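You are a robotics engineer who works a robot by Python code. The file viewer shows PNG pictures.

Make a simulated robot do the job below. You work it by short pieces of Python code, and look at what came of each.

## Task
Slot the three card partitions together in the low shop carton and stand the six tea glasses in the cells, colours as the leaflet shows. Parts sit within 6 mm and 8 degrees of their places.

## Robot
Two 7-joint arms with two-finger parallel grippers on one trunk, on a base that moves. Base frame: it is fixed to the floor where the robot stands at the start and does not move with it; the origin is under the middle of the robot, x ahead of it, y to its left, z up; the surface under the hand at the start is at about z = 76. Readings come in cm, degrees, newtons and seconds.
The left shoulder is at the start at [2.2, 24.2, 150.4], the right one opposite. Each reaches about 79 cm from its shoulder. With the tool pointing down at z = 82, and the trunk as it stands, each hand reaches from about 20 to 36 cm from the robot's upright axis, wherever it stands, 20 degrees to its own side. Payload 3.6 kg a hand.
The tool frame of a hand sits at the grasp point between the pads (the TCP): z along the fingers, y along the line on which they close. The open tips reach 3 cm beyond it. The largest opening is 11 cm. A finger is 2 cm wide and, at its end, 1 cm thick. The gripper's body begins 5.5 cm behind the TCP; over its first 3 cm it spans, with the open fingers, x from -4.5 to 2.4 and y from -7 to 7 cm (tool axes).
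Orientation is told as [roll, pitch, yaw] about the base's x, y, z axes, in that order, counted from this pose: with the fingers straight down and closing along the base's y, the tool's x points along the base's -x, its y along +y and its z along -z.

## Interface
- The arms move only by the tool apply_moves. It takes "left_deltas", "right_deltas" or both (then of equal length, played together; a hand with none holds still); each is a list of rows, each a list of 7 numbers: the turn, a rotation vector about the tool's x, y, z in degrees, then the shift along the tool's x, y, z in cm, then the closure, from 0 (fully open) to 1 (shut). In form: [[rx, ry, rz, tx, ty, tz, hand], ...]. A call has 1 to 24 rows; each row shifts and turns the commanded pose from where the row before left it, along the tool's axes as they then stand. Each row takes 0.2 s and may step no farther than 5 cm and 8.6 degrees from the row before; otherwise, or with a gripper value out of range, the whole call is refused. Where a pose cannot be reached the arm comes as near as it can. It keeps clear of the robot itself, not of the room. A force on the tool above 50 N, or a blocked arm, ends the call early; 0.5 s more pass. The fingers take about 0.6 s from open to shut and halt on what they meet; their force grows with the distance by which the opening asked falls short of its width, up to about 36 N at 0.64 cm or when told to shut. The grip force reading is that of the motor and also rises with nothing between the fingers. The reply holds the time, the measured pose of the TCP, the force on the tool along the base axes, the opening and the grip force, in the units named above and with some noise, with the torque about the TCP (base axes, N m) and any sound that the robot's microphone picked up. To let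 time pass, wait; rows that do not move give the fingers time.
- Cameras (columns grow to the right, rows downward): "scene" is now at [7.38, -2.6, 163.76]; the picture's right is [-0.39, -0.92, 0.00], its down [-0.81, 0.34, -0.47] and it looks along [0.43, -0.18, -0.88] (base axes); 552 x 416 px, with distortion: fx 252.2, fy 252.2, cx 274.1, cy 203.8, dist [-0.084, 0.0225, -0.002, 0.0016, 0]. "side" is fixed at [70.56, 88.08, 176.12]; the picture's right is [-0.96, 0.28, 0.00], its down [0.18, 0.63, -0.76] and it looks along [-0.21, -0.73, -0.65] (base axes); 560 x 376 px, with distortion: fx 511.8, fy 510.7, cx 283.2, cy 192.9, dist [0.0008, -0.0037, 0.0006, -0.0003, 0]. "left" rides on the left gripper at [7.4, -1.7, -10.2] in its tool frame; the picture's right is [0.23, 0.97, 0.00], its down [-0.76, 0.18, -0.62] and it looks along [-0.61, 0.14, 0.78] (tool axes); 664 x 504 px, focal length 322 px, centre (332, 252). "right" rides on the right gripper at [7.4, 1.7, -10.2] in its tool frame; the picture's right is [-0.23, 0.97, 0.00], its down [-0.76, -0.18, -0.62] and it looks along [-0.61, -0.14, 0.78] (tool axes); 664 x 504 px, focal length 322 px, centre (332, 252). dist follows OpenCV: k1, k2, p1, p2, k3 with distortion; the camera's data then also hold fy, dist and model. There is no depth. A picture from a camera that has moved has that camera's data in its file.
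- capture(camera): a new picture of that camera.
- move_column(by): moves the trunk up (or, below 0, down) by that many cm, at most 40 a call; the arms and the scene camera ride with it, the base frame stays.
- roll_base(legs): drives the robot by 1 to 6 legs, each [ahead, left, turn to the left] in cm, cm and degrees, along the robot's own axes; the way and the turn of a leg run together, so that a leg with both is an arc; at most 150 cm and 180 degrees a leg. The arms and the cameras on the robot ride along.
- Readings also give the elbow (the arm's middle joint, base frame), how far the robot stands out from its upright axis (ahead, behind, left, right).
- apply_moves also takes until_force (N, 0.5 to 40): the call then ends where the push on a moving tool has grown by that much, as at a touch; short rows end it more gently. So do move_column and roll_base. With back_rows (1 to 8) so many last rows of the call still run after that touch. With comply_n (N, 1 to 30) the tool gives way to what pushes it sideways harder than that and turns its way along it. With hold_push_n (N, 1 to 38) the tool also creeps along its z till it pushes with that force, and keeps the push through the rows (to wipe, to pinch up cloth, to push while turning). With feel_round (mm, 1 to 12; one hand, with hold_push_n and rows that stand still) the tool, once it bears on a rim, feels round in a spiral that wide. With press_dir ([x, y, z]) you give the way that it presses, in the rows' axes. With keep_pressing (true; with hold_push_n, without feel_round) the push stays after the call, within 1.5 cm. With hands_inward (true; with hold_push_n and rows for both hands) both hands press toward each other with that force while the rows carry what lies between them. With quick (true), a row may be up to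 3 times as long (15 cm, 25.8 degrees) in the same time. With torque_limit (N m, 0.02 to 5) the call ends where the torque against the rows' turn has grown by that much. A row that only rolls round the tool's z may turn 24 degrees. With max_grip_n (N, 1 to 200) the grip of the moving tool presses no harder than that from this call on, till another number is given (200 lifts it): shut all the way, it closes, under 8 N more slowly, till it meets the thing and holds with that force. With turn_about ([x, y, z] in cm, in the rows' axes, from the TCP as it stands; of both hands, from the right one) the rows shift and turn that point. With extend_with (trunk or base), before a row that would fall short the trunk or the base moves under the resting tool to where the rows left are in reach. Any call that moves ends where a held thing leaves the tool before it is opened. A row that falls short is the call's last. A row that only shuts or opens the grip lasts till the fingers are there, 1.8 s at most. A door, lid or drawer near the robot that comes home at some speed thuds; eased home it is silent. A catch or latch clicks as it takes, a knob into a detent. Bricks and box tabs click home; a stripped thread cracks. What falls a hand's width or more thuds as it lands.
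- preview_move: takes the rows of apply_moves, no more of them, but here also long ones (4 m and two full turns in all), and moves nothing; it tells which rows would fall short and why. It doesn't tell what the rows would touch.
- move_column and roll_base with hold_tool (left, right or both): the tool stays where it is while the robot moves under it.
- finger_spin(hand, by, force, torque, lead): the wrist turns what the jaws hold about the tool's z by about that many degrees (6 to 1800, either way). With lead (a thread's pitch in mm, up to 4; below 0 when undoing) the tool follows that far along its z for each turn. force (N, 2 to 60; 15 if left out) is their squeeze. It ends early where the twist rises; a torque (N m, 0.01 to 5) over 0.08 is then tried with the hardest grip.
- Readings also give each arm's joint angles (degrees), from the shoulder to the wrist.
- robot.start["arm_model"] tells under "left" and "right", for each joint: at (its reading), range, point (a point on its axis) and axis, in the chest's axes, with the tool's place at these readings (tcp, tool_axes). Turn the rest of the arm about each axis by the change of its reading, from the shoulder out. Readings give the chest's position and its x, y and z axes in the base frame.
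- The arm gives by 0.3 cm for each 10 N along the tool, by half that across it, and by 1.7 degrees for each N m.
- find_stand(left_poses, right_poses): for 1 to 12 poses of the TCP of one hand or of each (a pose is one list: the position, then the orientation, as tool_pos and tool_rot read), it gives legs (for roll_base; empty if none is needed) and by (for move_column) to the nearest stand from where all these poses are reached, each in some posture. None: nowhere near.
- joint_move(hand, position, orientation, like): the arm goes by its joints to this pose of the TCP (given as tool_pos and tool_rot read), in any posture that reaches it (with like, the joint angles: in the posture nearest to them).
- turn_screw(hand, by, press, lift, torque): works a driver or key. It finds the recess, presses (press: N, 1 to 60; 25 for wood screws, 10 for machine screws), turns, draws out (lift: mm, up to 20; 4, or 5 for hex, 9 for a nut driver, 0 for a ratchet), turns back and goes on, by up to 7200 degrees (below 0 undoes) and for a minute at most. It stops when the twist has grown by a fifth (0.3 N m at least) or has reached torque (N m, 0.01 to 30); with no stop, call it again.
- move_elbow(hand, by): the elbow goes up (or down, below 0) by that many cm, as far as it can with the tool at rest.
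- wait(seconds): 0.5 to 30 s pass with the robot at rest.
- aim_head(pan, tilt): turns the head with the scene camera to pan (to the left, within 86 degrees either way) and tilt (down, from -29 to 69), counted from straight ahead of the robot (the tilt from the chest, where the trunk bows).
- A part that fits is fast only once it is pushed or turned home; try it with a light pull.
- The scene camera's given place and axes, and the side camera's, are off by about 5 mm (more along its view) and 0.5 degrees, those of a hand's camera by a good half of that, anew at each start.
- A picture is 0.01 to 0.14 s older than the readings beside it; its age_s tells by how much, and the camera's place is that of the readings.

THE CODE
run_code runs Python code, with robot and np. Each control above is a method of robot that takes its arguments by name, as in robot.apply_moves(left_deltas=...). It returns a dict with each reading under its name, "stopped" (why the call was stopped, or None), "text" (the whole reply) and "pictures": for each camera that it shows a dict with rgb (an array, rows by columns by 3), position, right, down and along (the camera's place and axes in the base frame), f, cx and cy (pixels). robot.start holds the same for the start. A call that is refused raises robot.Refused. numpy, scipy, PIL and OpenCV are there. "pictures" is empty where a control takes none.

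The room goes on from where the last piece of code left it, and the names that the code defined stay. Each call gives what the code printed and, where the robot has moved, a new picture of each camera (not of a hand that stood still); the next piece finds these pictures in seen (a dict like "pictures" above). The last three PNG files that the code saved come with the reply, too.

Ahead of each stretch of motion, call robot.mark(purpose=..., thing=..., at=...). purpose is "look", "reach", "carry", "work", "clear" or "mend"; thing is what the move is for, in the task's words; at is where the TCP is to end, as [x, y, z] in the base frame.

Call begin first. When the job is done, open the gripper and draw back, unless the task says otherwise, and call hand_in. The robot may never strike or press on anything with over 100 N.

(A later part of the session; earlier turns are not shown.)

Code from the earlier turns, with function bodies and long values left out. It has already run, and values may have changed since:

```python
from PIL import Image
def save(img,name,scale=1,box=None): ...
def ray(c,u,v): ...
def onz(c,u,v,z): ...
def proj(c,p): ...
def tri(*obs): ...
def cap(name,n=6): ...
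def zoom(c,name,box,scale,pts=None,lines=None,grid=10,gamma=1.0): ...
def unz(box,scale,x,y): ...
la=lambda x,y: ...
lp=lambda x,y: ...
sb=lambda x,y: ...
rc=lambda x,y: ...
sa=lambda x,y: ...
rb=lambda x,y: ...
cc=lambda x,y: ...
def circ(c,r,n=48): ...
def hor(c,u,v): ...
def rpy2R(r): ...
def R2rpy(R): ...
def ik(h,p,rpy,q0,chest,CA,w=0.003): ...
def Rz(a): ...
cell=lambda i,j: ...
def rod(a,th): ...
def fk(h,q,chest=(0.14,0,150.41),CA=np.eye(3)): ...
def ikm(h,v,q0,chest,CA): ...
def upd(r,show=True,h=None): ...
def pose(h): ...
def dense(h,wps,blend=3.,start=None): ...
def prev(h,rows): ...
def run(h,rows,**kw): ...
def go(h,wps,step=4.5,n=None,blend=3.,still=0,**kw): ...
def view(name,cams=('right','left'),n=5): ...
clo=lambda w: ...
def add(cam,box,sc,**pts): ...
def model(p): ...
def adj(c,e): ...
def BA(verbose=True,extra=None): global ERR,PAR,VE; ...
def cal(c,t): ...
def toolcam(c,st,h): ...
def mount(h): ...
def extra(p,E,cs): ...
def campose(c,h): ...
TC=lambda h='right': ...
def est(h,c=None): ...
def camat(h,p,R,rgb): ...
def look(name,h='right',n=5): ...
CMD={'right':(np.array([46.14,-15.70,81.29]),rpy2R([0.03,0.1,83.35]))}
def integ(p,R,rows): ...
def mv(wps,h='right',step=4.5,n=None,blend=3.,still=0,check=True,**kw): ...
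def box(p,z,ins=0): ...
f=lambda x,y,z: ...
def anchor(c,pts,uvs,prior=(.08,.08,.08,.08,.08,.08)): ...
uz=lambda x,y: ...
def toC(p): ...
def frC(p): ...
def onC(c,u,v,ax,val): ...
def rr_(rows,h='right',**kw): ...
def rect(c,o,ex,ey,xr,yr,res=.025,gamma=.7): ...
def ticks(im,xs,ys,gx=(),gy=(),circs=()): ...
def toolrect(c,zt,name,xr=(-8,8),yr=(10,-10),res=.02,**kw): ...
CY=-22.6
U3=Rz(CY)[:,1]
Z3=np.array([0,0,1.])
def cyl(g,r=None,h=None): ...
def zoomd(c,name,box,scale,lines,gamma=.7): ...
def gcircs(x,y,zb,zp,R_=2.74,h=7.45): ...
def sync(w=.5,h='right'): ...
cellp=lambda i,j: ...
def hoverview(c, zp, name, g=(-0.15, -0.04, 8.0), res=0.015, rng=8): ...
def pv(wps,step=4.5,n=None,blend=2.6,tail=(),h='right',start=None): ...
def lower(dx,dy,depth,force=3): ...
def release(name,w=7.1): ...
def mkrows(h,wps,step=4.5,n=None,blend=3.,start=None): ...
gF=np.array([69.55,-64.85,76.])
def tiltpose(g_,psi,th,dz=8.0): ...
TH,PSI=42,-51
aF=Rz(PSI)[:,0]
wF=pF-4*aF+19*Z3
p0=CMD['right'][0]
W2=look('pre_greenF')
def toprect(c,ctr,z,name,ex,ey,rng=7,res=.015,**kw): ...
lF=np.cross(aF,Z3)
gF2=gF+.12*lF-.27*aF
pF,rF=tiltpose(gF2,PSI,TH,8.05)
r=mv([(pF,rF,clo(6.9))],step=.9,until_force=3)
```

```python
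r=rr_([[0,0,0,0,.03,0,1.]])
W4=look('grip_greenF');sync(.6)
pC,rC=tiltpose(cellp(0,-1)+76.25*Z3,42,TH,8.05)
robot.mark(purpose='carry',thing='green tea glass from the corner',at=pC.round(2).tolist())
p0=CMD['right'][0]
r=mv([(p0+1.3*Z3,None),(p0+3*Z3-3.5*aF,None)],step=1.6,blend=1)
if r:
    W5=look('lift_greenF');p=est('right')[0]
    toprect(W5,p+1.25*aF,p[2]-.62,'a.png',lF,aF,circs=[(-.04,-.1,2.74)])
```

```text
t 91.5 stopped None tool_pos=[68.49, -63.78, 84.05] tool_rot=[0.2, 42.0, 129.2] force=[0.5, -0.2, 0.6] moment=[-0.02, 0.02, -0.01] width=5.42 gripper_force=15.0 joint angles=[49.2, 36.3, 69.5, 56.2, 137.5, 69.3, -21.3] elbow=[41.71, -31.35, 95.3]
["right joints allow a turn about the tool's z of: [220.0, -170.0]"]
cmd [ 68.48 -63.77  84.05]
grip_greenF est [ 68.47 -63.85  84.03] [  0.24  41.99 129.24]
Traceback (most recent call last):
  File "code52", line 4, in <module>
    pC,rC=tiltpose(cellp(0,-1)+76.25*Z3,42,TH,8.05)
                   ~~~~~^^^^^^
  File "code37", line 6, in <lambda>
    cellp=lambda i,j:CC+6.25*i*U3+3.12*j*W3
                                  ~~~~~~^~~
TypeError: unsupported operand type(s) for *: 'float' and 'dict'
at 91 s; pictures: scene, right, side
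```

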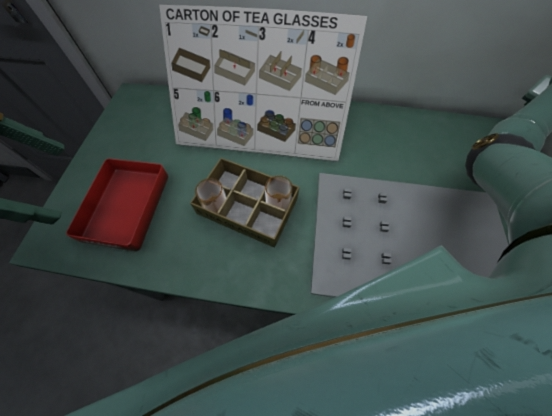

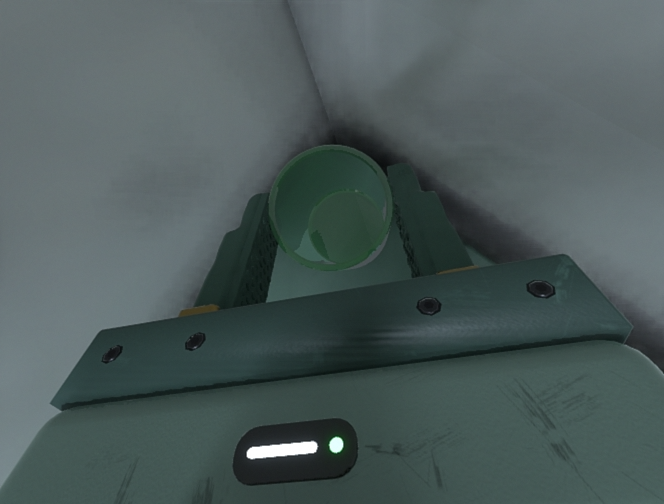

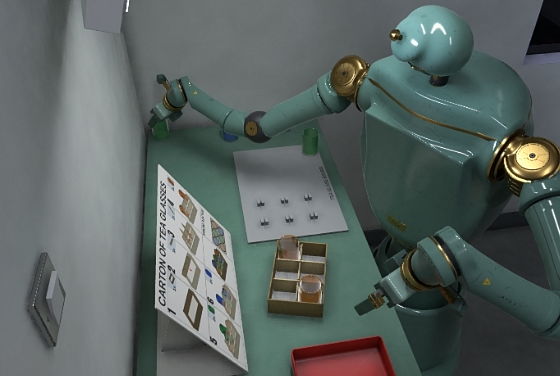

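```python
W3=Rz(CY)[:,0]
pC,rC=tiltpose(cellp(0,-1)+76.25*Z3,42,TH,8.05)
robot.mark(purpose='carry',thing='green tea glass from the corner',at=pC.round(2).tolist())
p0=CMD['right'][0]
r=mv([(p0+1.3*Z3,None),(p0+2.8*Z3-4*aF,None)],step=1.7,blend=1)
if r and not r['stopped']:
    r=upd(robot.move_column(by=14.5,hold_tool='left'));CMD['right']=est('right')
    F5=look('lift_greenF');p=est('right')[0]
    toprect(F5,p+1.25*aF,p[2]-.62,'a.png',lF,aF,circs=[(-.04,-.1,2.74)])
```

```text
t 92.9 stopped None tool_pos=[65.89, -60.81, 86.74] tool_rot=[0.3, 41.9, 129.2] force=[-0.6, 0.0, -1.4] moment=[-0.02, 0.01, -0.02] width=5.42 gripper_force=15.1 joint angles=[46.0, 29.2, 68.7, 74.9, 134.7, 83.1, -28.5] elbow=[41.12, -28.75, 92.98]
["right joints allow a turn about the tool's z of: [320.0, -170.0]"]
5 rows; cmd [ 65.95 -60.71  86.84]
time: 95.7
left_tool_pos: [34.9, 35.98, 100.82]
left_tool_rot: [0.0, -28.1, -68.0]
left_force: [0.7, 0.0, -0.4]
left_moment: [0.0, 0.01, 0.02]
left_width: 11.0
left_gripper_force: 0.0
left_joint angles: [44.1, 42.8, -38.3, 101.9, 114.9, -109.0, -16.0]
left_elbow: [3.72, 48.52, 110.96]
right_tool_pos: [66.0, -60.68, 101.27]
right_tool_rot: [0.3, 41.9, 129.2]
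right_force: [0.0, 0.3, -1.0]
right_moment: [-0.01, 0.0, 0.0]
right_width: 5.42
right_gripper_force: 14.4
right_joint angles: [49.7, 27.6, 70.6, 67.4, 126.9, 74.7, -26.1]
right_elbow: [40.7, -28.23, 110.38]
trunk travel left (down, up): [-39.6, 36.7]
robot x, y, heading: [1.89, -0.82, 24.1]
stands out: [52.5, 30.1, 51.9, 84.6]
chest position: [4.23, 0.38, 128.02]
chest axes: [[0.9104, 0.4067, -0.0764], [-0.4079, 0.913, 0.0002], [0.0699, 0.031, 0.9971]]
head pan, tilt: [-23.0, 62.0]
lift_greenF est [ 65.99 -60.75 101.2 ] [  0.3   41.93 129.23]
at 96 s; pictures: scene, right, side, a.png
```

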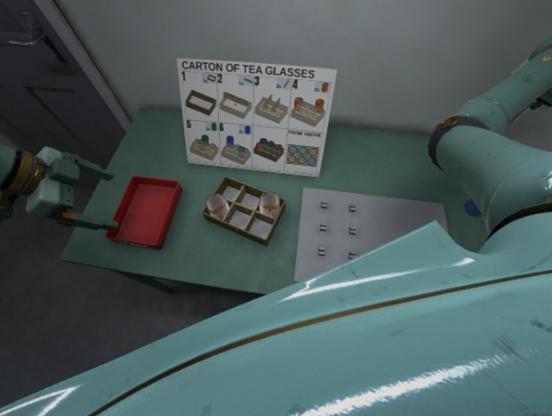

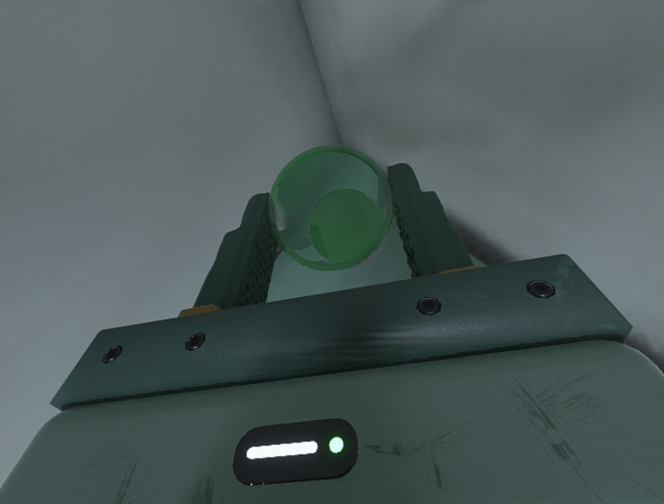

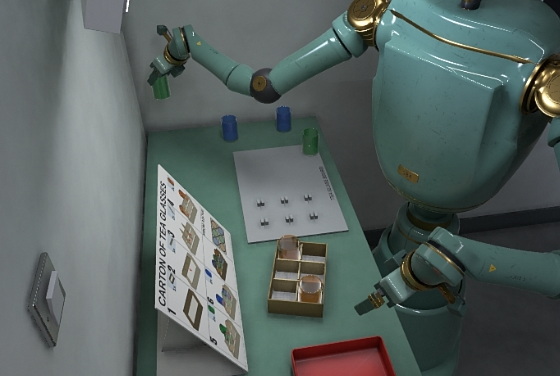

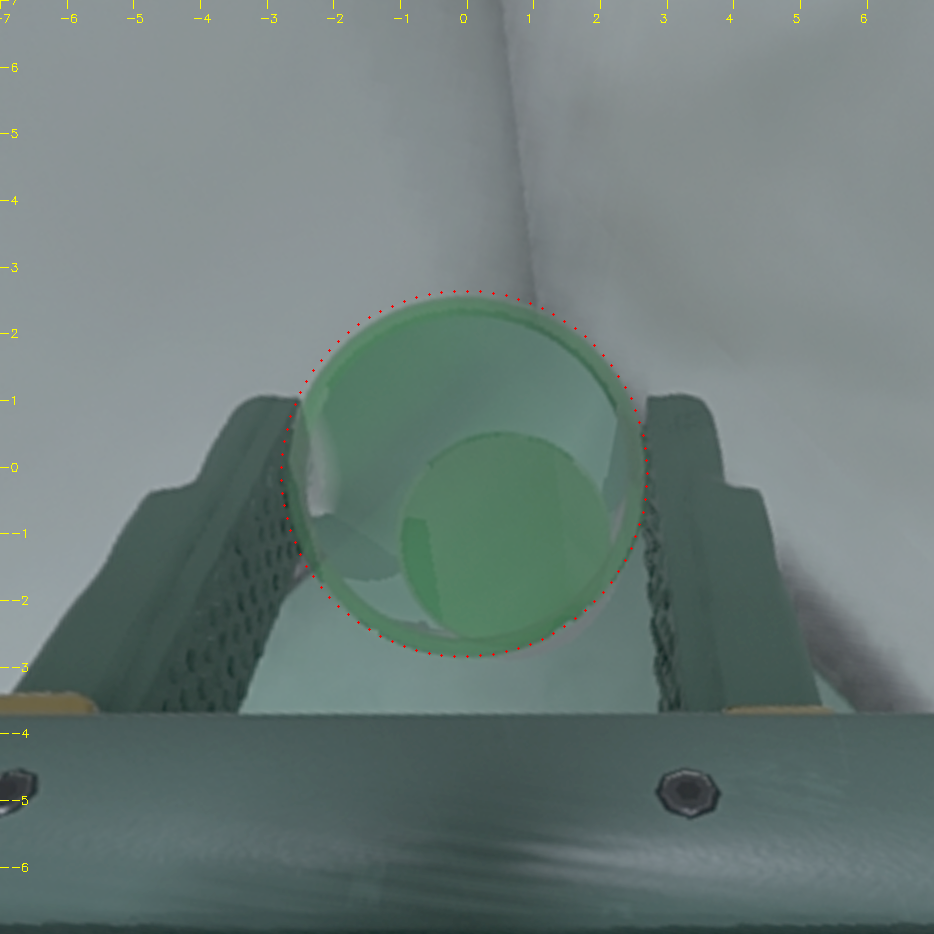

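```python
pC,rC=tiltpose(cellp(0,-1)+[-.05,-.05,76.25],43,TH,8.05)
wps=[([49,-24,97.5],[0,TH,178]),(pC+10.2*Z3,rC),(pC+8.3*Z3,None)]
dn=rpy2R(rC).T@(-Z3)
print(pv(wps,step=4.5,blend=2.2,tail=[[0,0,0,*(2.8*dn),1.]]*3))
r=mv(wps,step=4.5,blend=2.2)
def hoverview2(c,name,res=.015,rng=8):
    p,R=campose(c,'right');a=R[:,2]*[1,1,0];a/=np.linalg.norm(a);l=np.cross(a,Z3)
    g_=p+1.12*a+0.0*l;cc_=cal(c,'right');o=cc_['position'];cs=[]
    for z in (p[2]-.62,p[2]-8.07):
        k=(80.8-o[2])/(z-o[2]);q=o+(g_-o)*k-g_;cs.append((-q@U3,q@W3,2.72*k))
    toprect(c,g_,80.8,name,-U3,W3,rng,res,gx=(-2.98,2.98),gy=(-2.98,2.98),circs=cs)
if r:
    F6=look('over_greenF');F6L=look('over_greenF','left')
    hoverview2(F6,'a.png')
    zoom(cal(F6L,'left'),'b.png',(200,90,400,280),4,gamma=.8)
```

```text
(24, 'every row is in reach')
t 100.9 stopped None tool_pos=[39.95, 11.1, 92.71] tool_rot=[0.0, 42.0, -137.2] force=[-0.3, -0.2, -2.1] moment=[0.01, -0.02, 0.01] width=5.42 gripper_force=14.5 joint angles=[-2.9, -2.8, -29.3, 120.7, 142.6, 87.9, -19.0] elbow=[13.32, -18.83, 96.88]
["right joints allow a turn about the tool's z of: [0.0, -240.0]"]
21 rows; cmd [39.94 10.98 92.6 ]
over_greenF est [39.96 11.05 92.58] [-2.0000e-02  4.1990e+01 -1.3719e+02]
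over_greenF est [ 34.98  36.04 100.93] [ -0.   -28.07 -68.02]
at 101 s; pictures: scene, right, side, a.png, b.png
```

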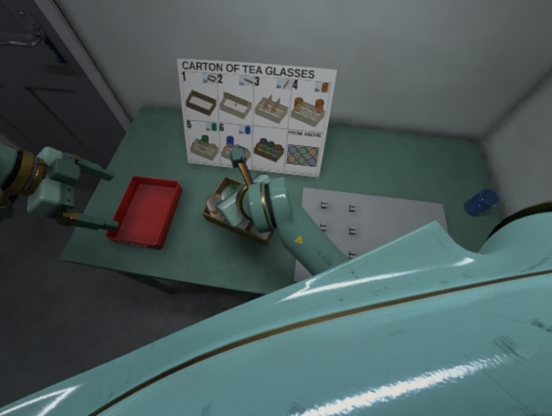

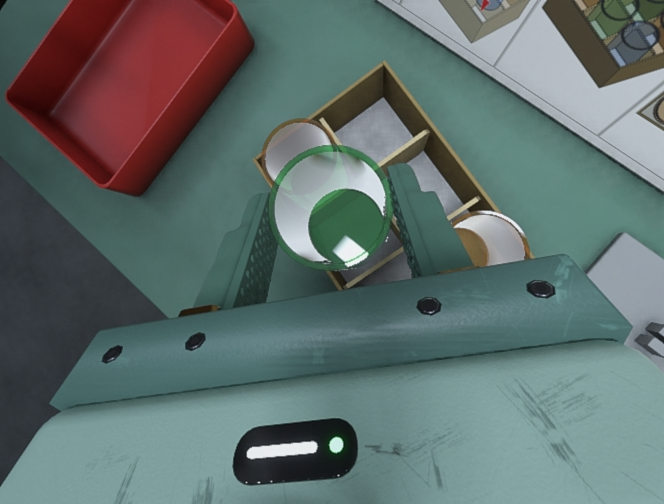

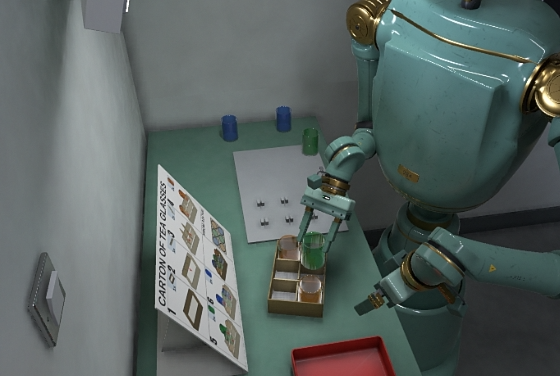

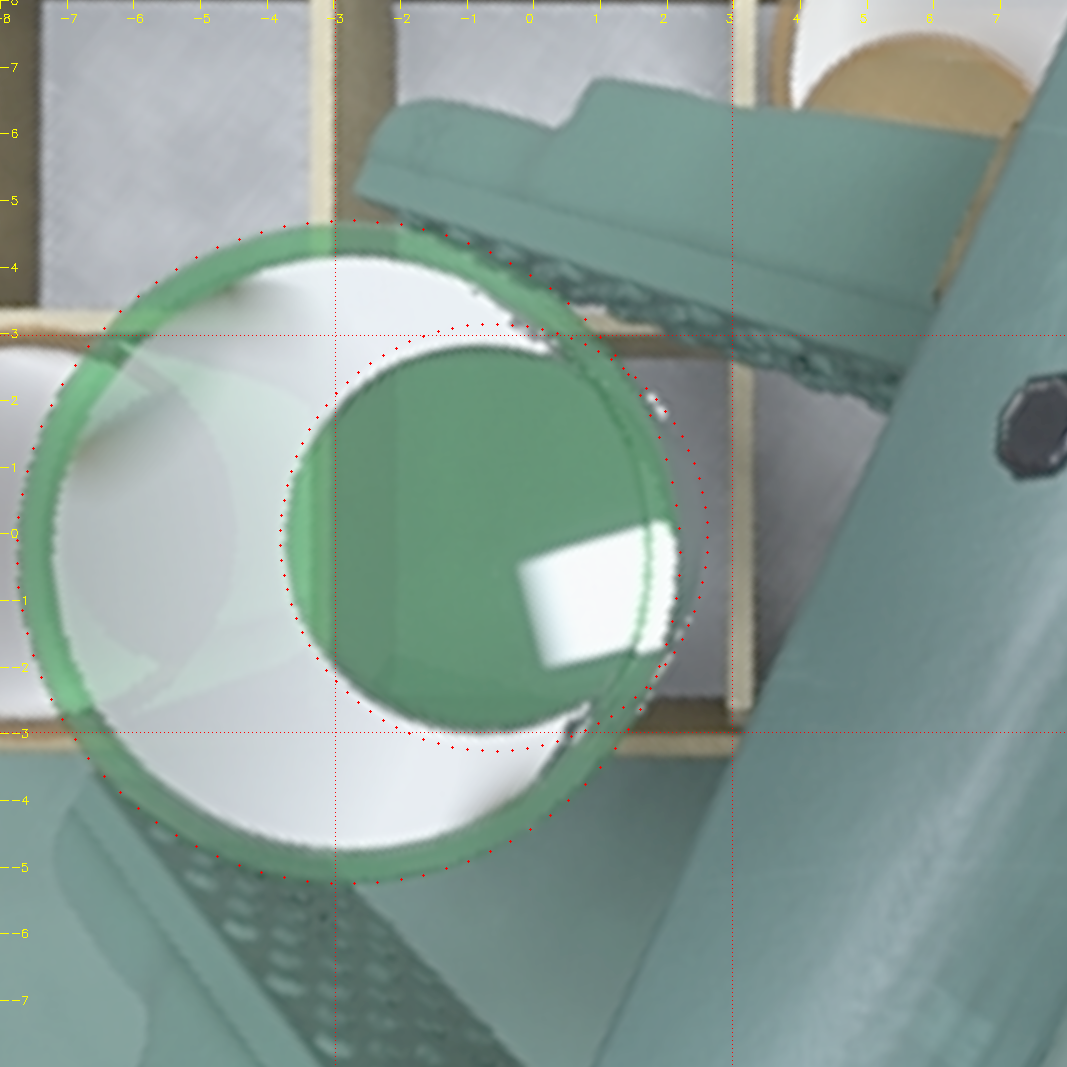

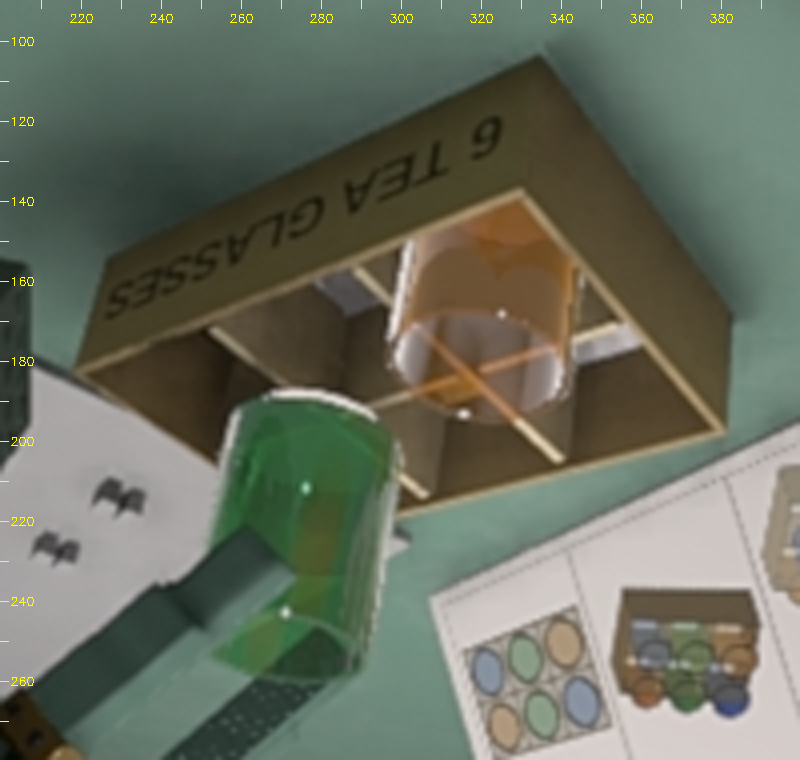

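```python
p0=CMD['right'][0]
r=mv([(p0-3*Z3,None)],step=1.5)
if r:
    F7=look('hover_greenF');hoverview2(F7,'a.png')
```

```text
t 101.6 stopped None tool_pos=[39.88, 11.11, 89.88] tool_rot=[0.1, 42.0, -137.2] force=[-0.1, -0.5, -0.3] moment=[-0.01, 0.02, -0.03] width=5.42 gripper_force=14.3 joint angles=[-4.6, -2.4, -28.5, 116.5, 145.3, 80.3, -15.9] elbow=[12.51, -19.09, 96.84]
["right joints allow a turn about the tool's z of: [0.0, -250.0]"]
2 rows; cmd [39.94 10.98 89.6 ]
hover_greenF est [39.89 11.08 89.77] [ 9.0000e-02  4.2020e+01 -1.3718e+02]
at 102 s; pictures: scene, right, side, a.png
```

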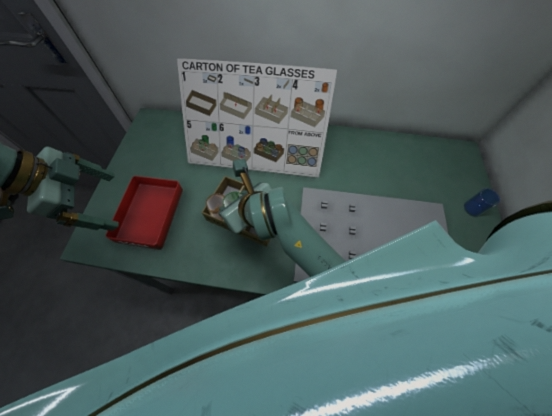

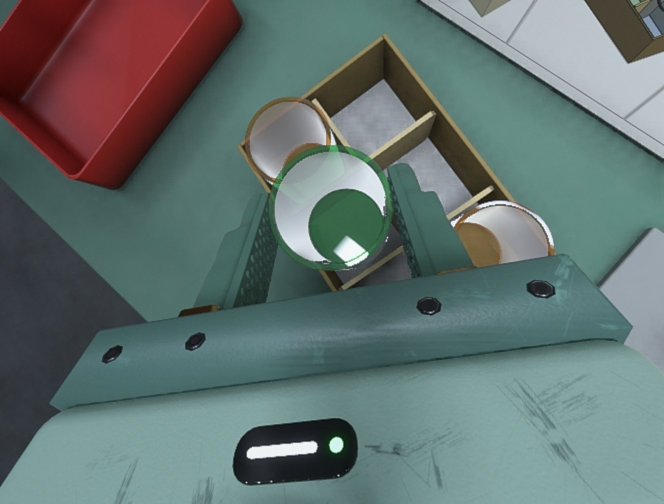

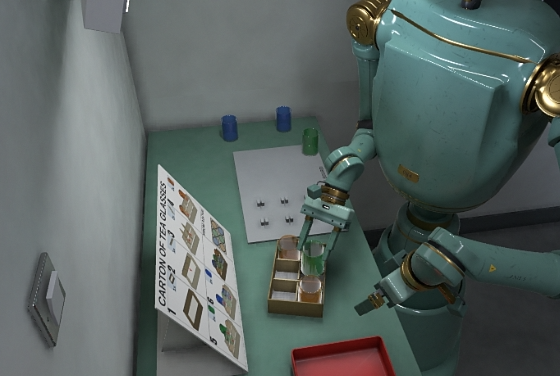

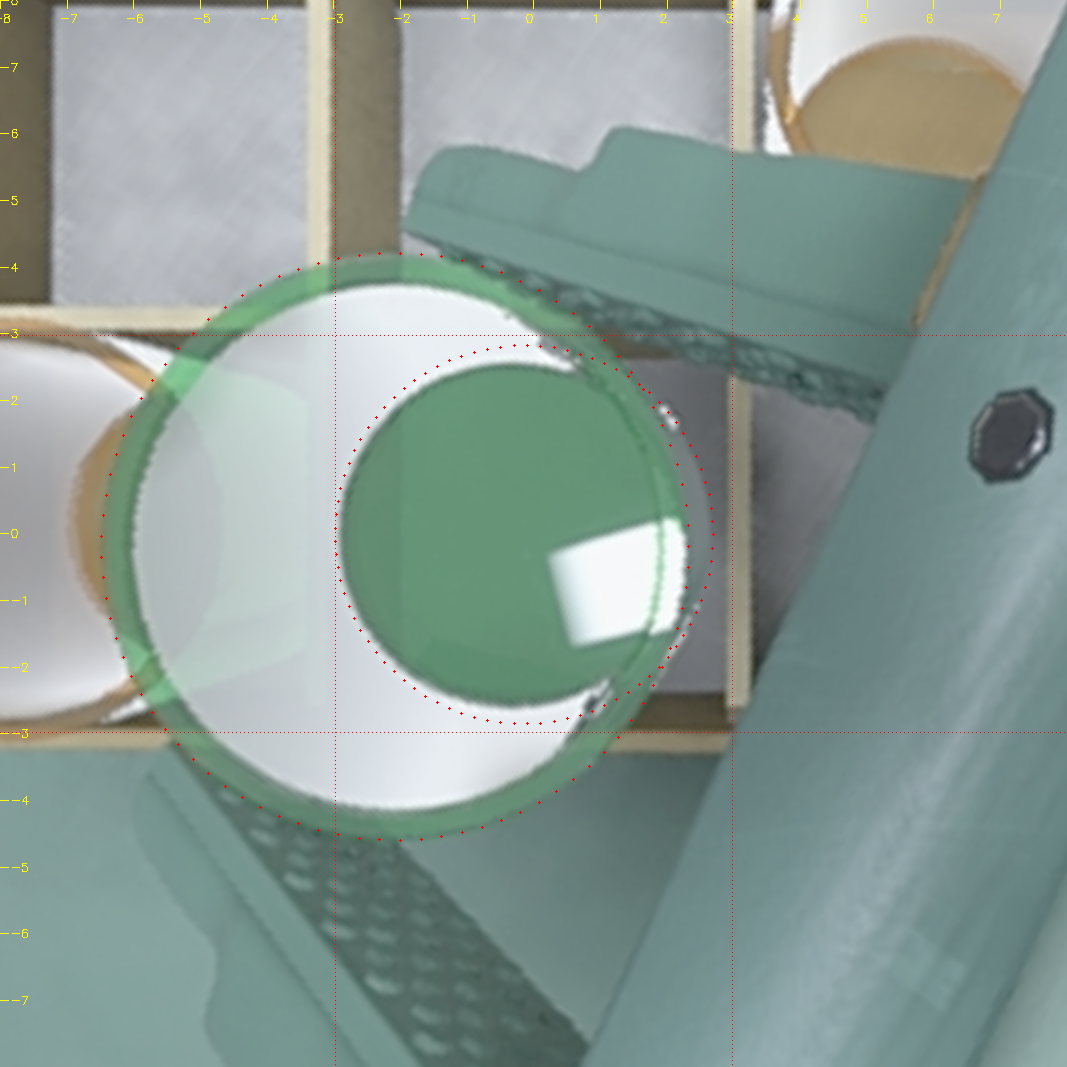

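```python
r=lower(-.06,.05,5.65)
if r:
    F8=look('in_greenF');F8L=look('in_greenF','left')
    hoverview2(F8,'a.png',res=.02)
    zoom(cal(F8L,'left'),'b.png',(200,90,400,280),5,gamma=.8)
```

```text
t 105.5 stopped stopped in row 17 (right hand): the force on the tool changed by as much as was asked; the commanded pose now lies on the row's line, as far along as the tool got tool_pos=[40.03, 11.1, 84.56] tool_rot=[0.1, 41.8, -137.1] force=[1.2, 0.0, 0.2] moment=[0.01, 0.02, 0.01] width=5.42 gripper_force=15.0 joint angles=[-6.0, -2.2, -27.0, 107.4, 149.6, 67.4, -10.8] elbow=[12.0, -19.67, 97.2]
["right joints allow a turn about the tool's z of: [0.0, -270.0]", "stopped in row 17 (right hand): the force on the tool changed by as much as was asked; the commanded pose now lies on the row's line, as far along as the tool got"]
cmd [39.99 10.99 84.52]
in_greenF est [39.99 10.99 84.52] [ 1.0000e-01  4.1900e+01 -1.3711e+02]
in_greenF est [ 34.96  36.04 100.94] [ -0.   -28.08 -68.02]
at 106 s; pictures: scene, right, side, a.png, b.png
```

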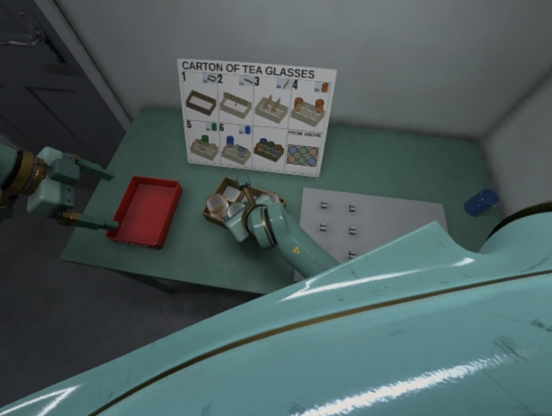

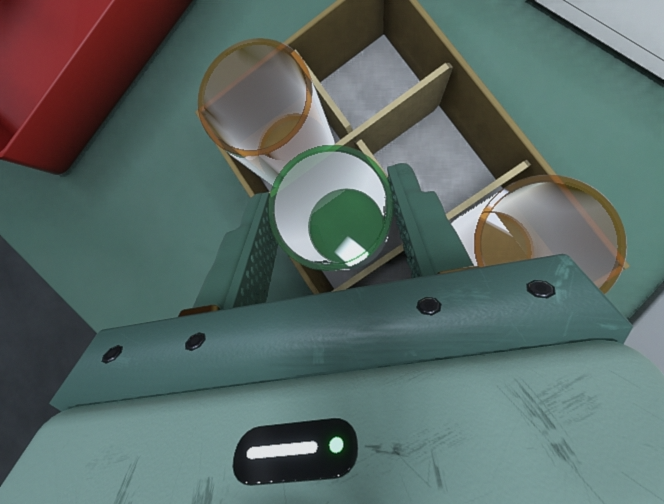

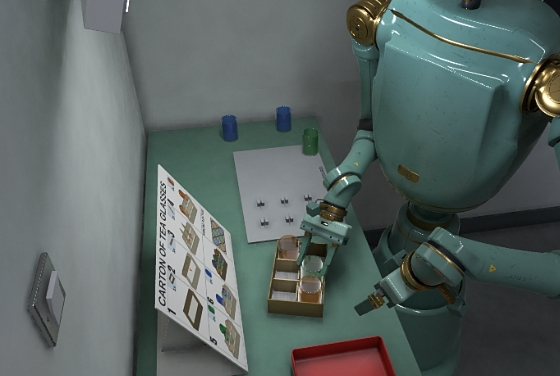

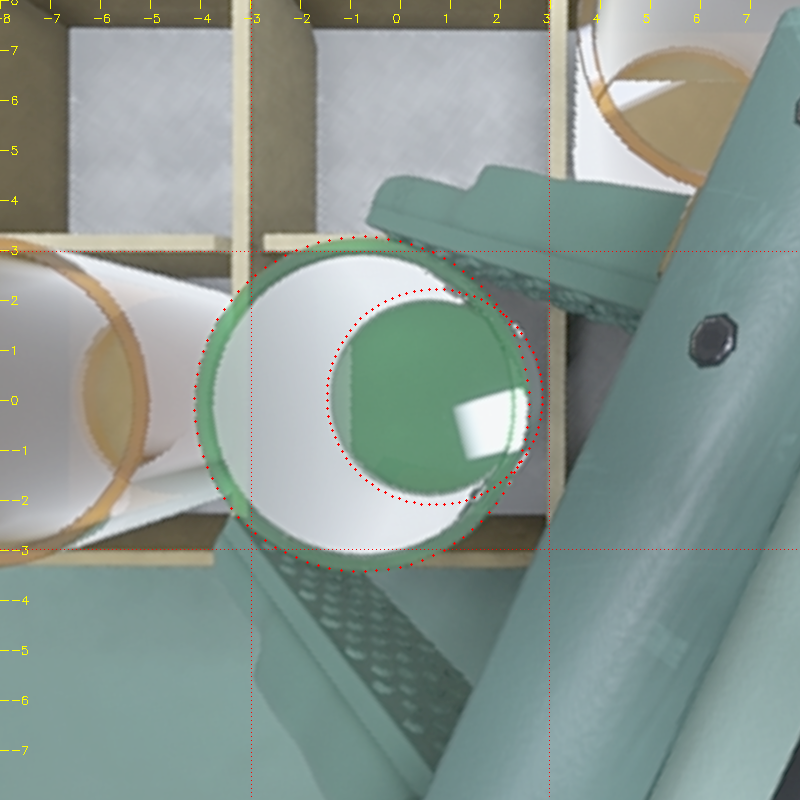

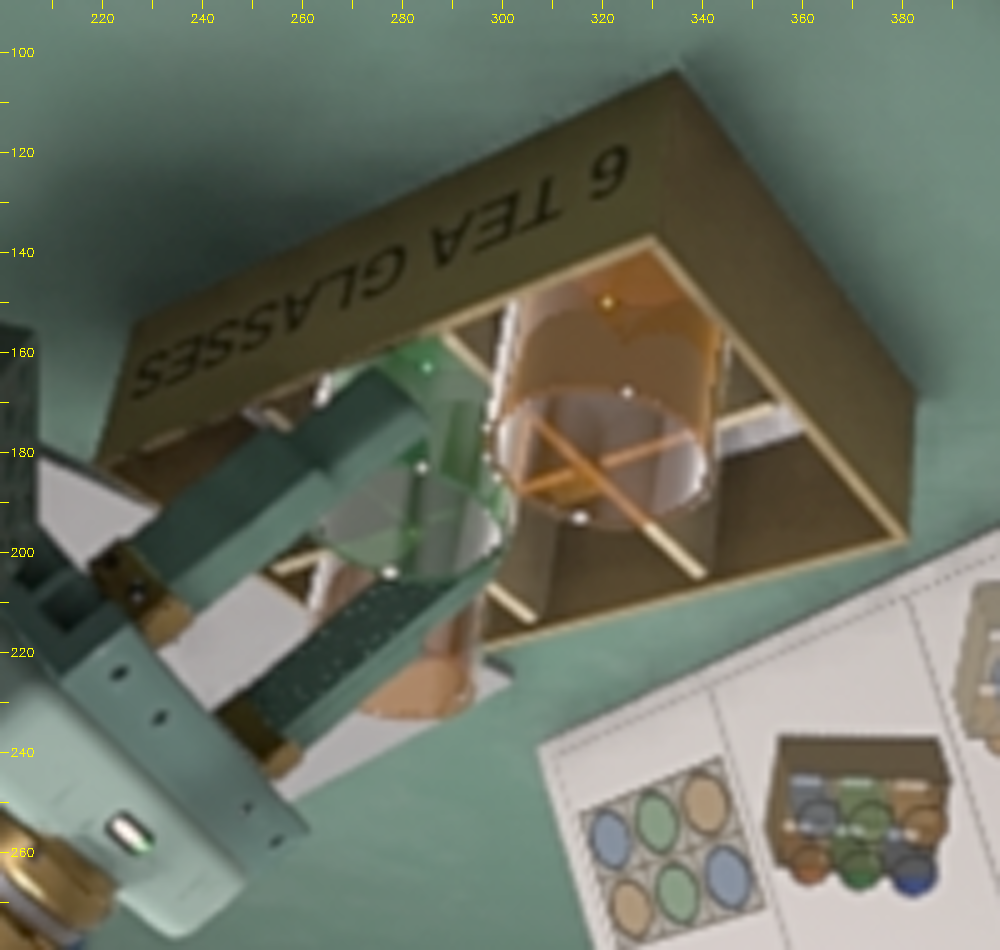

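```python
release('green tea glass from the corner',6.8)
gp=np.array([23.3,-41.1,84.55])
robot.mark(purpose='reach',thing='second green tea glass',at=gp.round(2).tolist())
p0=CMD['right'][0]
wps=[([p0[0],p0[1],90.0],None),([39,-22,90.3],[0,12,185],clo(7.8)),([gp[0],gp[1],90.2],[0,0,160],clo(8.5)),([gp[0],gp[1],88.8],None)]
print(pv(wps,step=4.5,blend=2.0,tail=[[0,0,0,0,0,2.1,clo(8.5)]]*2))
r=mv(wps,step=4.5,blend=2.0)
def pregrasp(name,z0):
    c=look(name);zb=est('right')[0][2]-z0
    toolrect(c,zb-7.45,'a.png',circs=gcircs(-.15,-.04,zb,zb-7.45),xr=(-6,6),yr=(6,-5),res=.0125);return c
if r:
    G1=pregrasp('over_greenN',76.6);G1L=look('over_greenN','left')
    zoom(cal(G1L,'left'),'b.png',(200,90,400,280),4,gamma=.8)
```

```text
t 106.3 stopped None tool_pos=[40.05, 11.13, 84.52] tool_rot=[0.1, 41.8, -137.1] force=[0.4, -1.1, 0.2] moment=[0.01, 0.01, -0.02] width=6.86 gripper_force=0.0 joint angles=[-6.0, -2.2, -27.0, 107.3, 149.6, 67.3, -10.8] elbow=[12.32, -19.76, 96.91]
["right joints allow a turn about the tool's z of: [0.0, -270.0]"]
cmd [39.99 10.99 84.52]
(20, "right hand would fall short: row 19, 20 (row 19: the arm would meet the robot's body; short by 0.8 cm and 0.0 degrees; another posture of the arm reaches the last pose; with extend_with the robot looks for a place from which the r")
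t 110.4 stopped None tool_pos=[23.36, -41.06, 88.63] tool_rot=[-0.3, 0.1, 160.2] force=[0.3, 0.8, 0.4] moment=[0.0, 0.01, 0.0] width=8.46 gripper_force=0.1 joint angles=[-31.6, -8.4, 65.9, 131.8, 160.9, 134.4, -59.2] elbow=[-0.84, -26.08, 102.37]
["right joints allow a turn about the tool's z of: [0.0, -110.0]"]
18 rows; cmd [ 23.3 -41.1  88.8]
over_greenN est [ 23.33 -41.09  88.62] [-2.8000e-01  8.0000e-02  1.6021e+02]
over_greenN est [ 34.96  36.02 100.94] [ 1.000e-02 -2.807e+01 -6.803e+01]
at 110 s; pictures: scene, right, side, a.png, b.png
```

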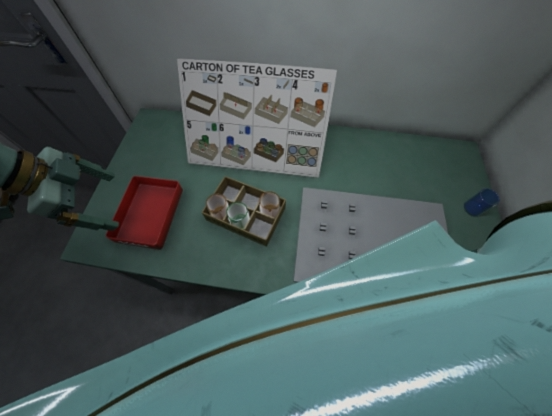

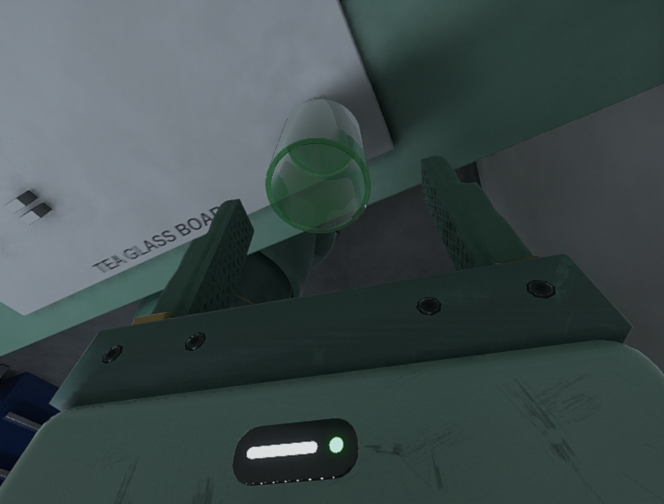

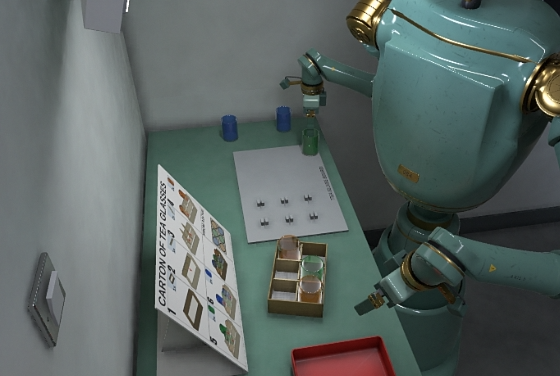

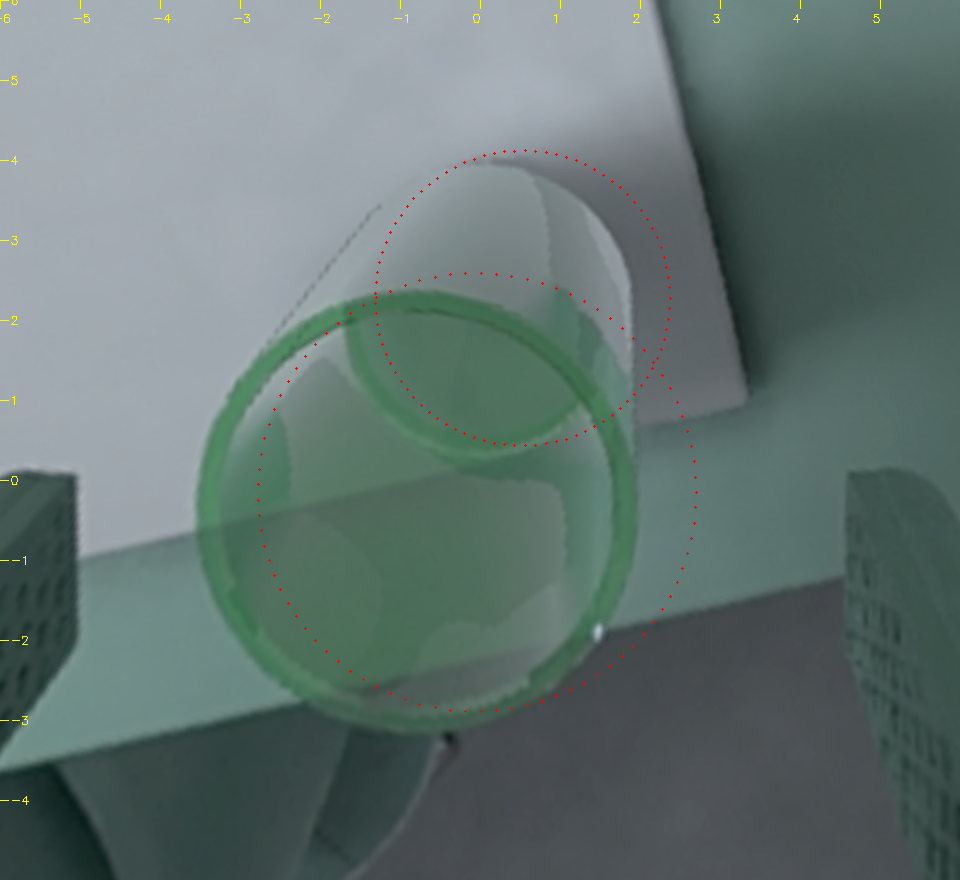

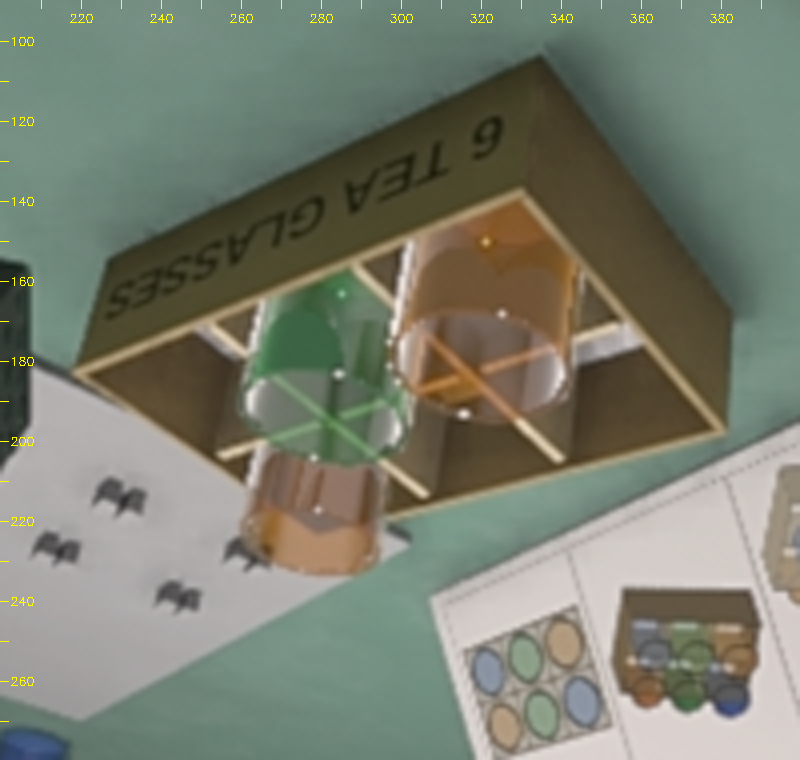

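```python
sync(.7)
p,R=CMD['right'];gp=p+R@[-.24,-.75,0];gp[2]=84.58
print(gp)
for yaw in [160,150,175,190]:
    for n in [4,6,9]:
        print(yaw,pv([(gp,[0,0,yaw],clo(6.8))],n=n))
```

```text
[ 23.35229818 -40.30823311  84.58      ]
160 (4, "right hand would fall short: row 1, 2, 3, 4 (row 1: the arm would meet the robot's body; short by 0.7 cm and 0.0 degrees; another posture of the arm reaches the last pose; with extend_with the robot looks for a place from which th")
160 (6, "right hand would fall short: row 3, 4, 5 (row 3: the arm would meet the robot's body; short by 0.9 cm and 0.0 degrees; another posture of the arm reaches the last pose; with extend_with the robot looks for a place from which the r")
160 (9, "right hand would fall short: row 4, 5, 6, 7 (row 4: the arm would meet the robot's body; short by 0.7 cm and 0.0 degrees; another posture of the arm reaches the last pose; with extend_with the robot looks for a place from which th")
150 (4, "right hand would fall short: row 1, 2, 3, 4 (row 1: the arm would meet the robot's body; short by 0.7 cm and 2.0 degrees; another posture of the arm reaches the last pose; with extend_with the robot looks for a place from which th")
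150 (6, "right hand would fall short: row 2, 3, 4, 5 (row 2: the arm would meet the robot's body; short by 0.7 cm and 2.0 degrees; another posture of the arm reaches the last pose; with extend_with the robot looks for a place from which th")
150 (9, "right hand would fall short: row 4, 5, 6, 7, 8 (row 4: the arm would meet the robot's body; short by 0.6 cm and 1.0 degrees; another posture of the arm reaches the last pose; with extend_with the robot looks for a place from which")
175 (4, "right hand would fall short: row 2, 3, 4 (row 2: the arm would meet the robot's body; short by 0.6 cm and 2.0 degrees; another posture of the arm reaches the last pose; with extend_with the robot looks for a place from which the r")
175 (6, "right hand would fall short: row 3, 4, 5, 6 (row 3: the arm would meet the robot's body; short by 0.6 cm and 2.0 degrees; another posture of the arm reaches the last pose; with extend_with the robot looks for a place from which th")
175 (9, "right hand would fall short: row 5, 6, 7 (row 5: the arm would meet the robot's body; short by 0.7 cm and 2.0 degrees; another posture of the arm reaches the last pose; with extend_with the robot looks for a place from which the r")
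190 (4, "right hand would fall short: row 2, 3, 4 (row 2: the arm would meet the robot's body; short by 0.5 cm and 4.0 degrees; another posture of the arm reaches the last pose; with extend_with the robot looks for a place from which the r")
190 (6, "right hand would fall short: row 3, 4, 5, 6 (row 3: the arm would meet the robot's body; short by 0.5 cm and 4.0 degrees; another posture of the arm reaches the last pose; with extend_with the robot looks for a place from which th")
190 (9, "right hand would fall short: row 5, 6, 7, 8 (row 5: the arm would meet the robot's body; short by 0.7 cm and 5.0 degrees; another posture of the arm reaches the last pose; with extend_with the robot looks for a place from which th")
at 110 s; pictures: scene, side
```

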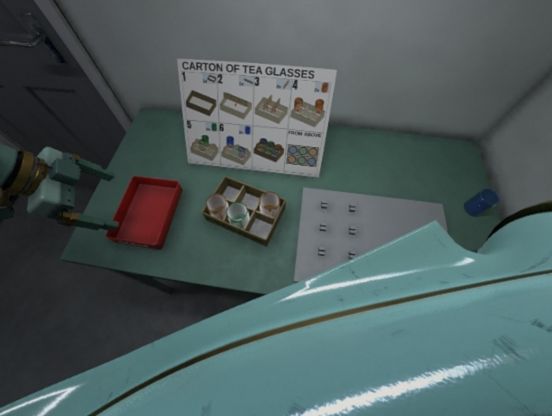

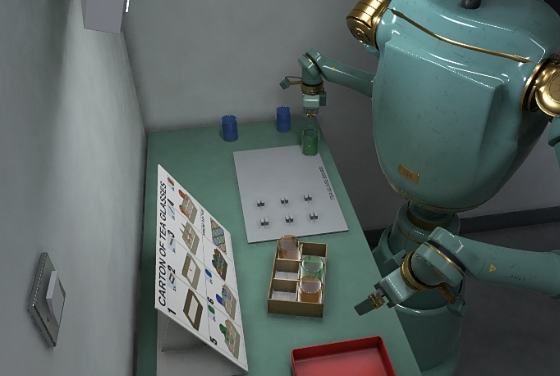

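```python
for yaw in [160,170]:
  for f_ in [0,.3]:
    for n in [5,7,10]:
        mid=p*(1-f_)+gp*f_;mid[2]=85.0
        print(yaw,f_,pv([(mid,[0,0,yaw]),(gp,[0,0,yaw],clo(7.5))],n=n,blend=.3))
for th in [-2,-4]:
    for yaw in [160,145]:
        print('tilt',th,yaw,pv([(gp,[0,th,yaw],clo(7.5))],n=5))
```

```text
160 0 (5, "right hand would fall short: row 2, 3, 4, 5 (row 2: the arm would meet the robot's body; short by 1.1 cm and 0.0 degrees; another posture of the arm reaches the last pose; with extend_with the robot looks for a place from which th")
160 0 (7, "right hand would fall short: row 3, 4, 5, 6 (row 3: the arm would meet the robot's body; short by 0.7 cm and 0.0 degrees; another posture of the arm reaches the last pose; with extend_with the robot looks for a place from which th")
160 0 (10, "right hand would fall short: row 5, 6, 7, 8 (row 5: the arm would meet the robot's body; short by 0.7 cm and 0.0 degrees; another posture of the arm reaches the last pose; with extend_with the robot looks for a place from which th")
160 0.3 (5, "right hand would fall short: row 2, 3, 4, 5 (row 2: the arm would meet the robot's body; short by 1.0 cm and 0.0 degrees; another posture of the arm reaches the last pose; with extend_with the robot looks for a place from which th")
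160 0.3 (7, "right hand would fall short: row 3, 4, 5, 6 (row 3: the arm would meet the robot's body; short by 0.6 cm and 0.0 degrees; another posture of the arm reaches the last pose; with extend_with the robot looks for a place from which th")
160 0.3 (10, "right hand would fall short: row 5, 6, 7, 8 (row 5: the arm would meet the robot's body; short by 0.6 cm and 0.0 degrees; another posture of the arm reaches the last pose; with extend_with the robot looks for a place from which th")
170 0 (5, "right hand would fall short: row 3, 4, 5 (row 3: the arm would meet the robot's body; short by 1.0 cm and 3.0 degrees; another posture of the arm reaches the last pose; with extend_with the robot looks for a place from which the r")
170 0 (7, "right hand would fall short: row 3, 4, 5, 6 (row 3: the arm would meet the robot's body; short by 0.7 cm and 2.0 degrees; another posture of the arm reaches the last pose; with extend_with the robot looks for a place from which th")
170 0 (10, "right hand would fall short: row 5, 6, 7, 8, 9 (row 5: the arm would meet the robot's body; short by 0.6 cm and 1.0 degrees; another posture of the arm reaches the last pose; with extend_with the robot looks for a place from which")
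170 0.3 (5, "right hand would fall short: row 3, 4, 5 (row 3: the arm would meet the robot's body; short by 1.0 cm and 3.0 degrees; another posture of the arm reaches the last pose; with extend_with the robot looks for a place from which the r")
170 0.3 (7, "right hand would fall short: row 3, 4, 5, 7 (row 3: the arm would meet the robot's body; short by 0.7 cm and 2.0 degrees; another posture of the arm reaches the last pose; with extend_with the robot looks for a place from which th")
170 0.3 (10, "right hand would fall short: row 5, 6, 7, 8, 9 (row 5: the arm would meet the robot's body; short by 0.5 cm and 1.0 degrees; another posture of the arm reaches the last pose; with extend_with the robot looks for a place from which")
tilt -2 160 (5, 'every row is in reach')
tilt -2 145 (5, "right hand would fall short: row 1, 2, 3, 4, 5 (row 1: the arm would meet the robot's body; short by 0.5 cm and 2.0 degrees; another posture of the arm reaches the last pose; with extend_with the robot looks for a place from which")
tilt -4 160 (5, 'every row is in reach')
tilt -4 145 (5, 'every row is in reach')
at 110 s; pictures: scene, side
```

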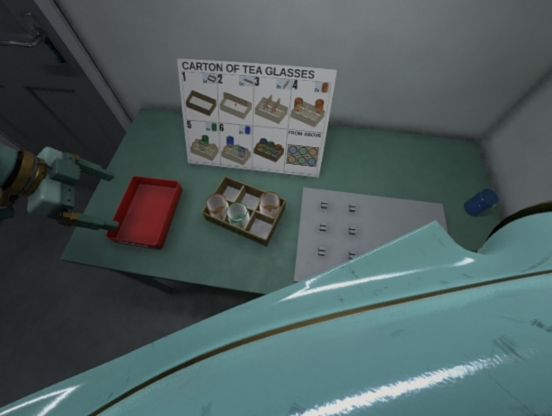

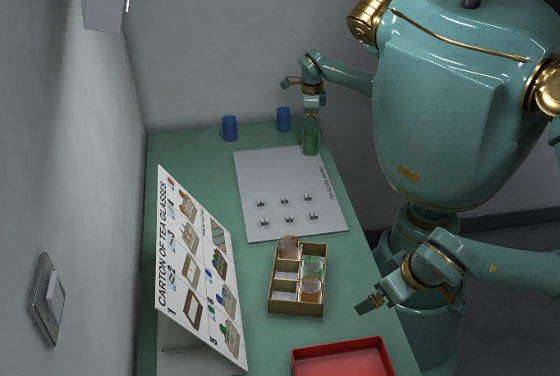

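```python
TH2=-2.5
gp2=gp+.08*Rz(160-180)[:,0]
down=mkrows('right',[(gp2,[0,TH2,160],clo(7.2))],n=5,start=CMD['right'])
print(robot.preview_move(right_deltas=down)['text'][:200])
for yaw in [202.4,112.4]:
  for mid in [[36,-30,91.5],[44,-22,92]]:
    t=cellp(0,1)+[-.05,-.05,0]+.08*Rz(yaw-180)[:,0]
    rows=down+mkrows('right',[(gp2+3.5*Z3+[.8,-.3,0],None),(mid,[0,TH2,(160+yaw)/2]),(t+93.8*Z3,[0,TH2,yaw]),(t+92.6*Z3,None)],n=16,blend=2.2,start=(gp2,rpy2R([0,TH2,160])))
    rows+=mkrows('right',[(t+84.3*Z3,None)],n=3,start=(t+92.6*Z3,rpy2R([0,TH2,yaw])))
    print(yaw,mid,robot.preview_move(right_deltas=rows)['text'][:200])
```

```text
every row is in reach
202.4 [36, -30, 91.5] every row is in reach
202.4 [44, -22, 92] every row is in reach
112.4 [36, -30, 91.5] every row is in reach
112.4 [44, -22, 92] every row is in reach
at 110 s; pictures: scene, side
```

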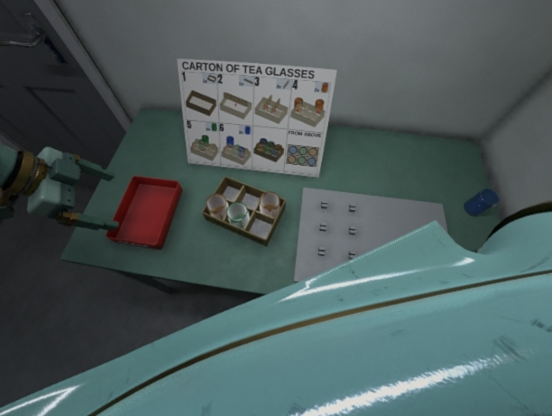

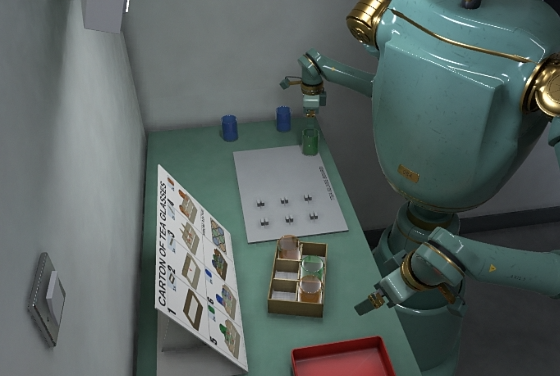

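```python
def gview(c,name,off=(-.15,-.04),dz=8.0,zp=None,carton=False,res=.015,rng=7):
    # level view about the glass's expected axis; off = (along level tool x, along tool y)
    p,R=campose(c,'right');a=R[:,0]*[1,1,0];a/=np.linalg.norm(a);l=np.cross(a,Z3)
    g_=p+off[0]*a+off[1]*l;o=cal(c,'right')['position'];cs=[]
    ex,ey=(-U3,W3) if carton else (l,a)
    zp=zp or (80.8 if carton else p[2]-dz+7.45)
    for z in (p[2]-dz+7.45,p[2]-dz):
        k=(zp-o[2])/(z-o[2]);q=o+(g_-o)*k-g_;cs.append((q@ex,q@ey,2.73*k))
    toprect(c,g_,zp,name,ex,ey,rng,res,circs=cs,**(dict(gx=(-2.98,2.98),gy=(-2.98,2.98)) if carton else {}))
r=rr_(down)
G2=look('at_greenN');gview(G2,'a.png',off=(-.23,-.04))
```

```text
t 112.3 stopped None tool_pos=[23.45, -40.38, 84.75] tool_rot=[0.1, -2.3, 160.3] force=[0.6, -0.5, 0.5] moment=[-0.01, -0.02, 0.0] width=7.34 gripper_force=0.0 joint angles=[-32.3, -8.1, 59.5, 125.9, 163.3, 125.0, -51.5] elbow=[-0.84, -25.97, 102.13]
["right joints allow a turn about the tool's z of: [0.0, -120.0]"]
cmd [ 23.43 -40.34  84.58]
at_greenN est [ 23.43 -40.42  84.73] [ 3.0000e-02 -2.2600e+00  1.6026e+02]
at 112 s; pictures: scene, right, side, a.png
```

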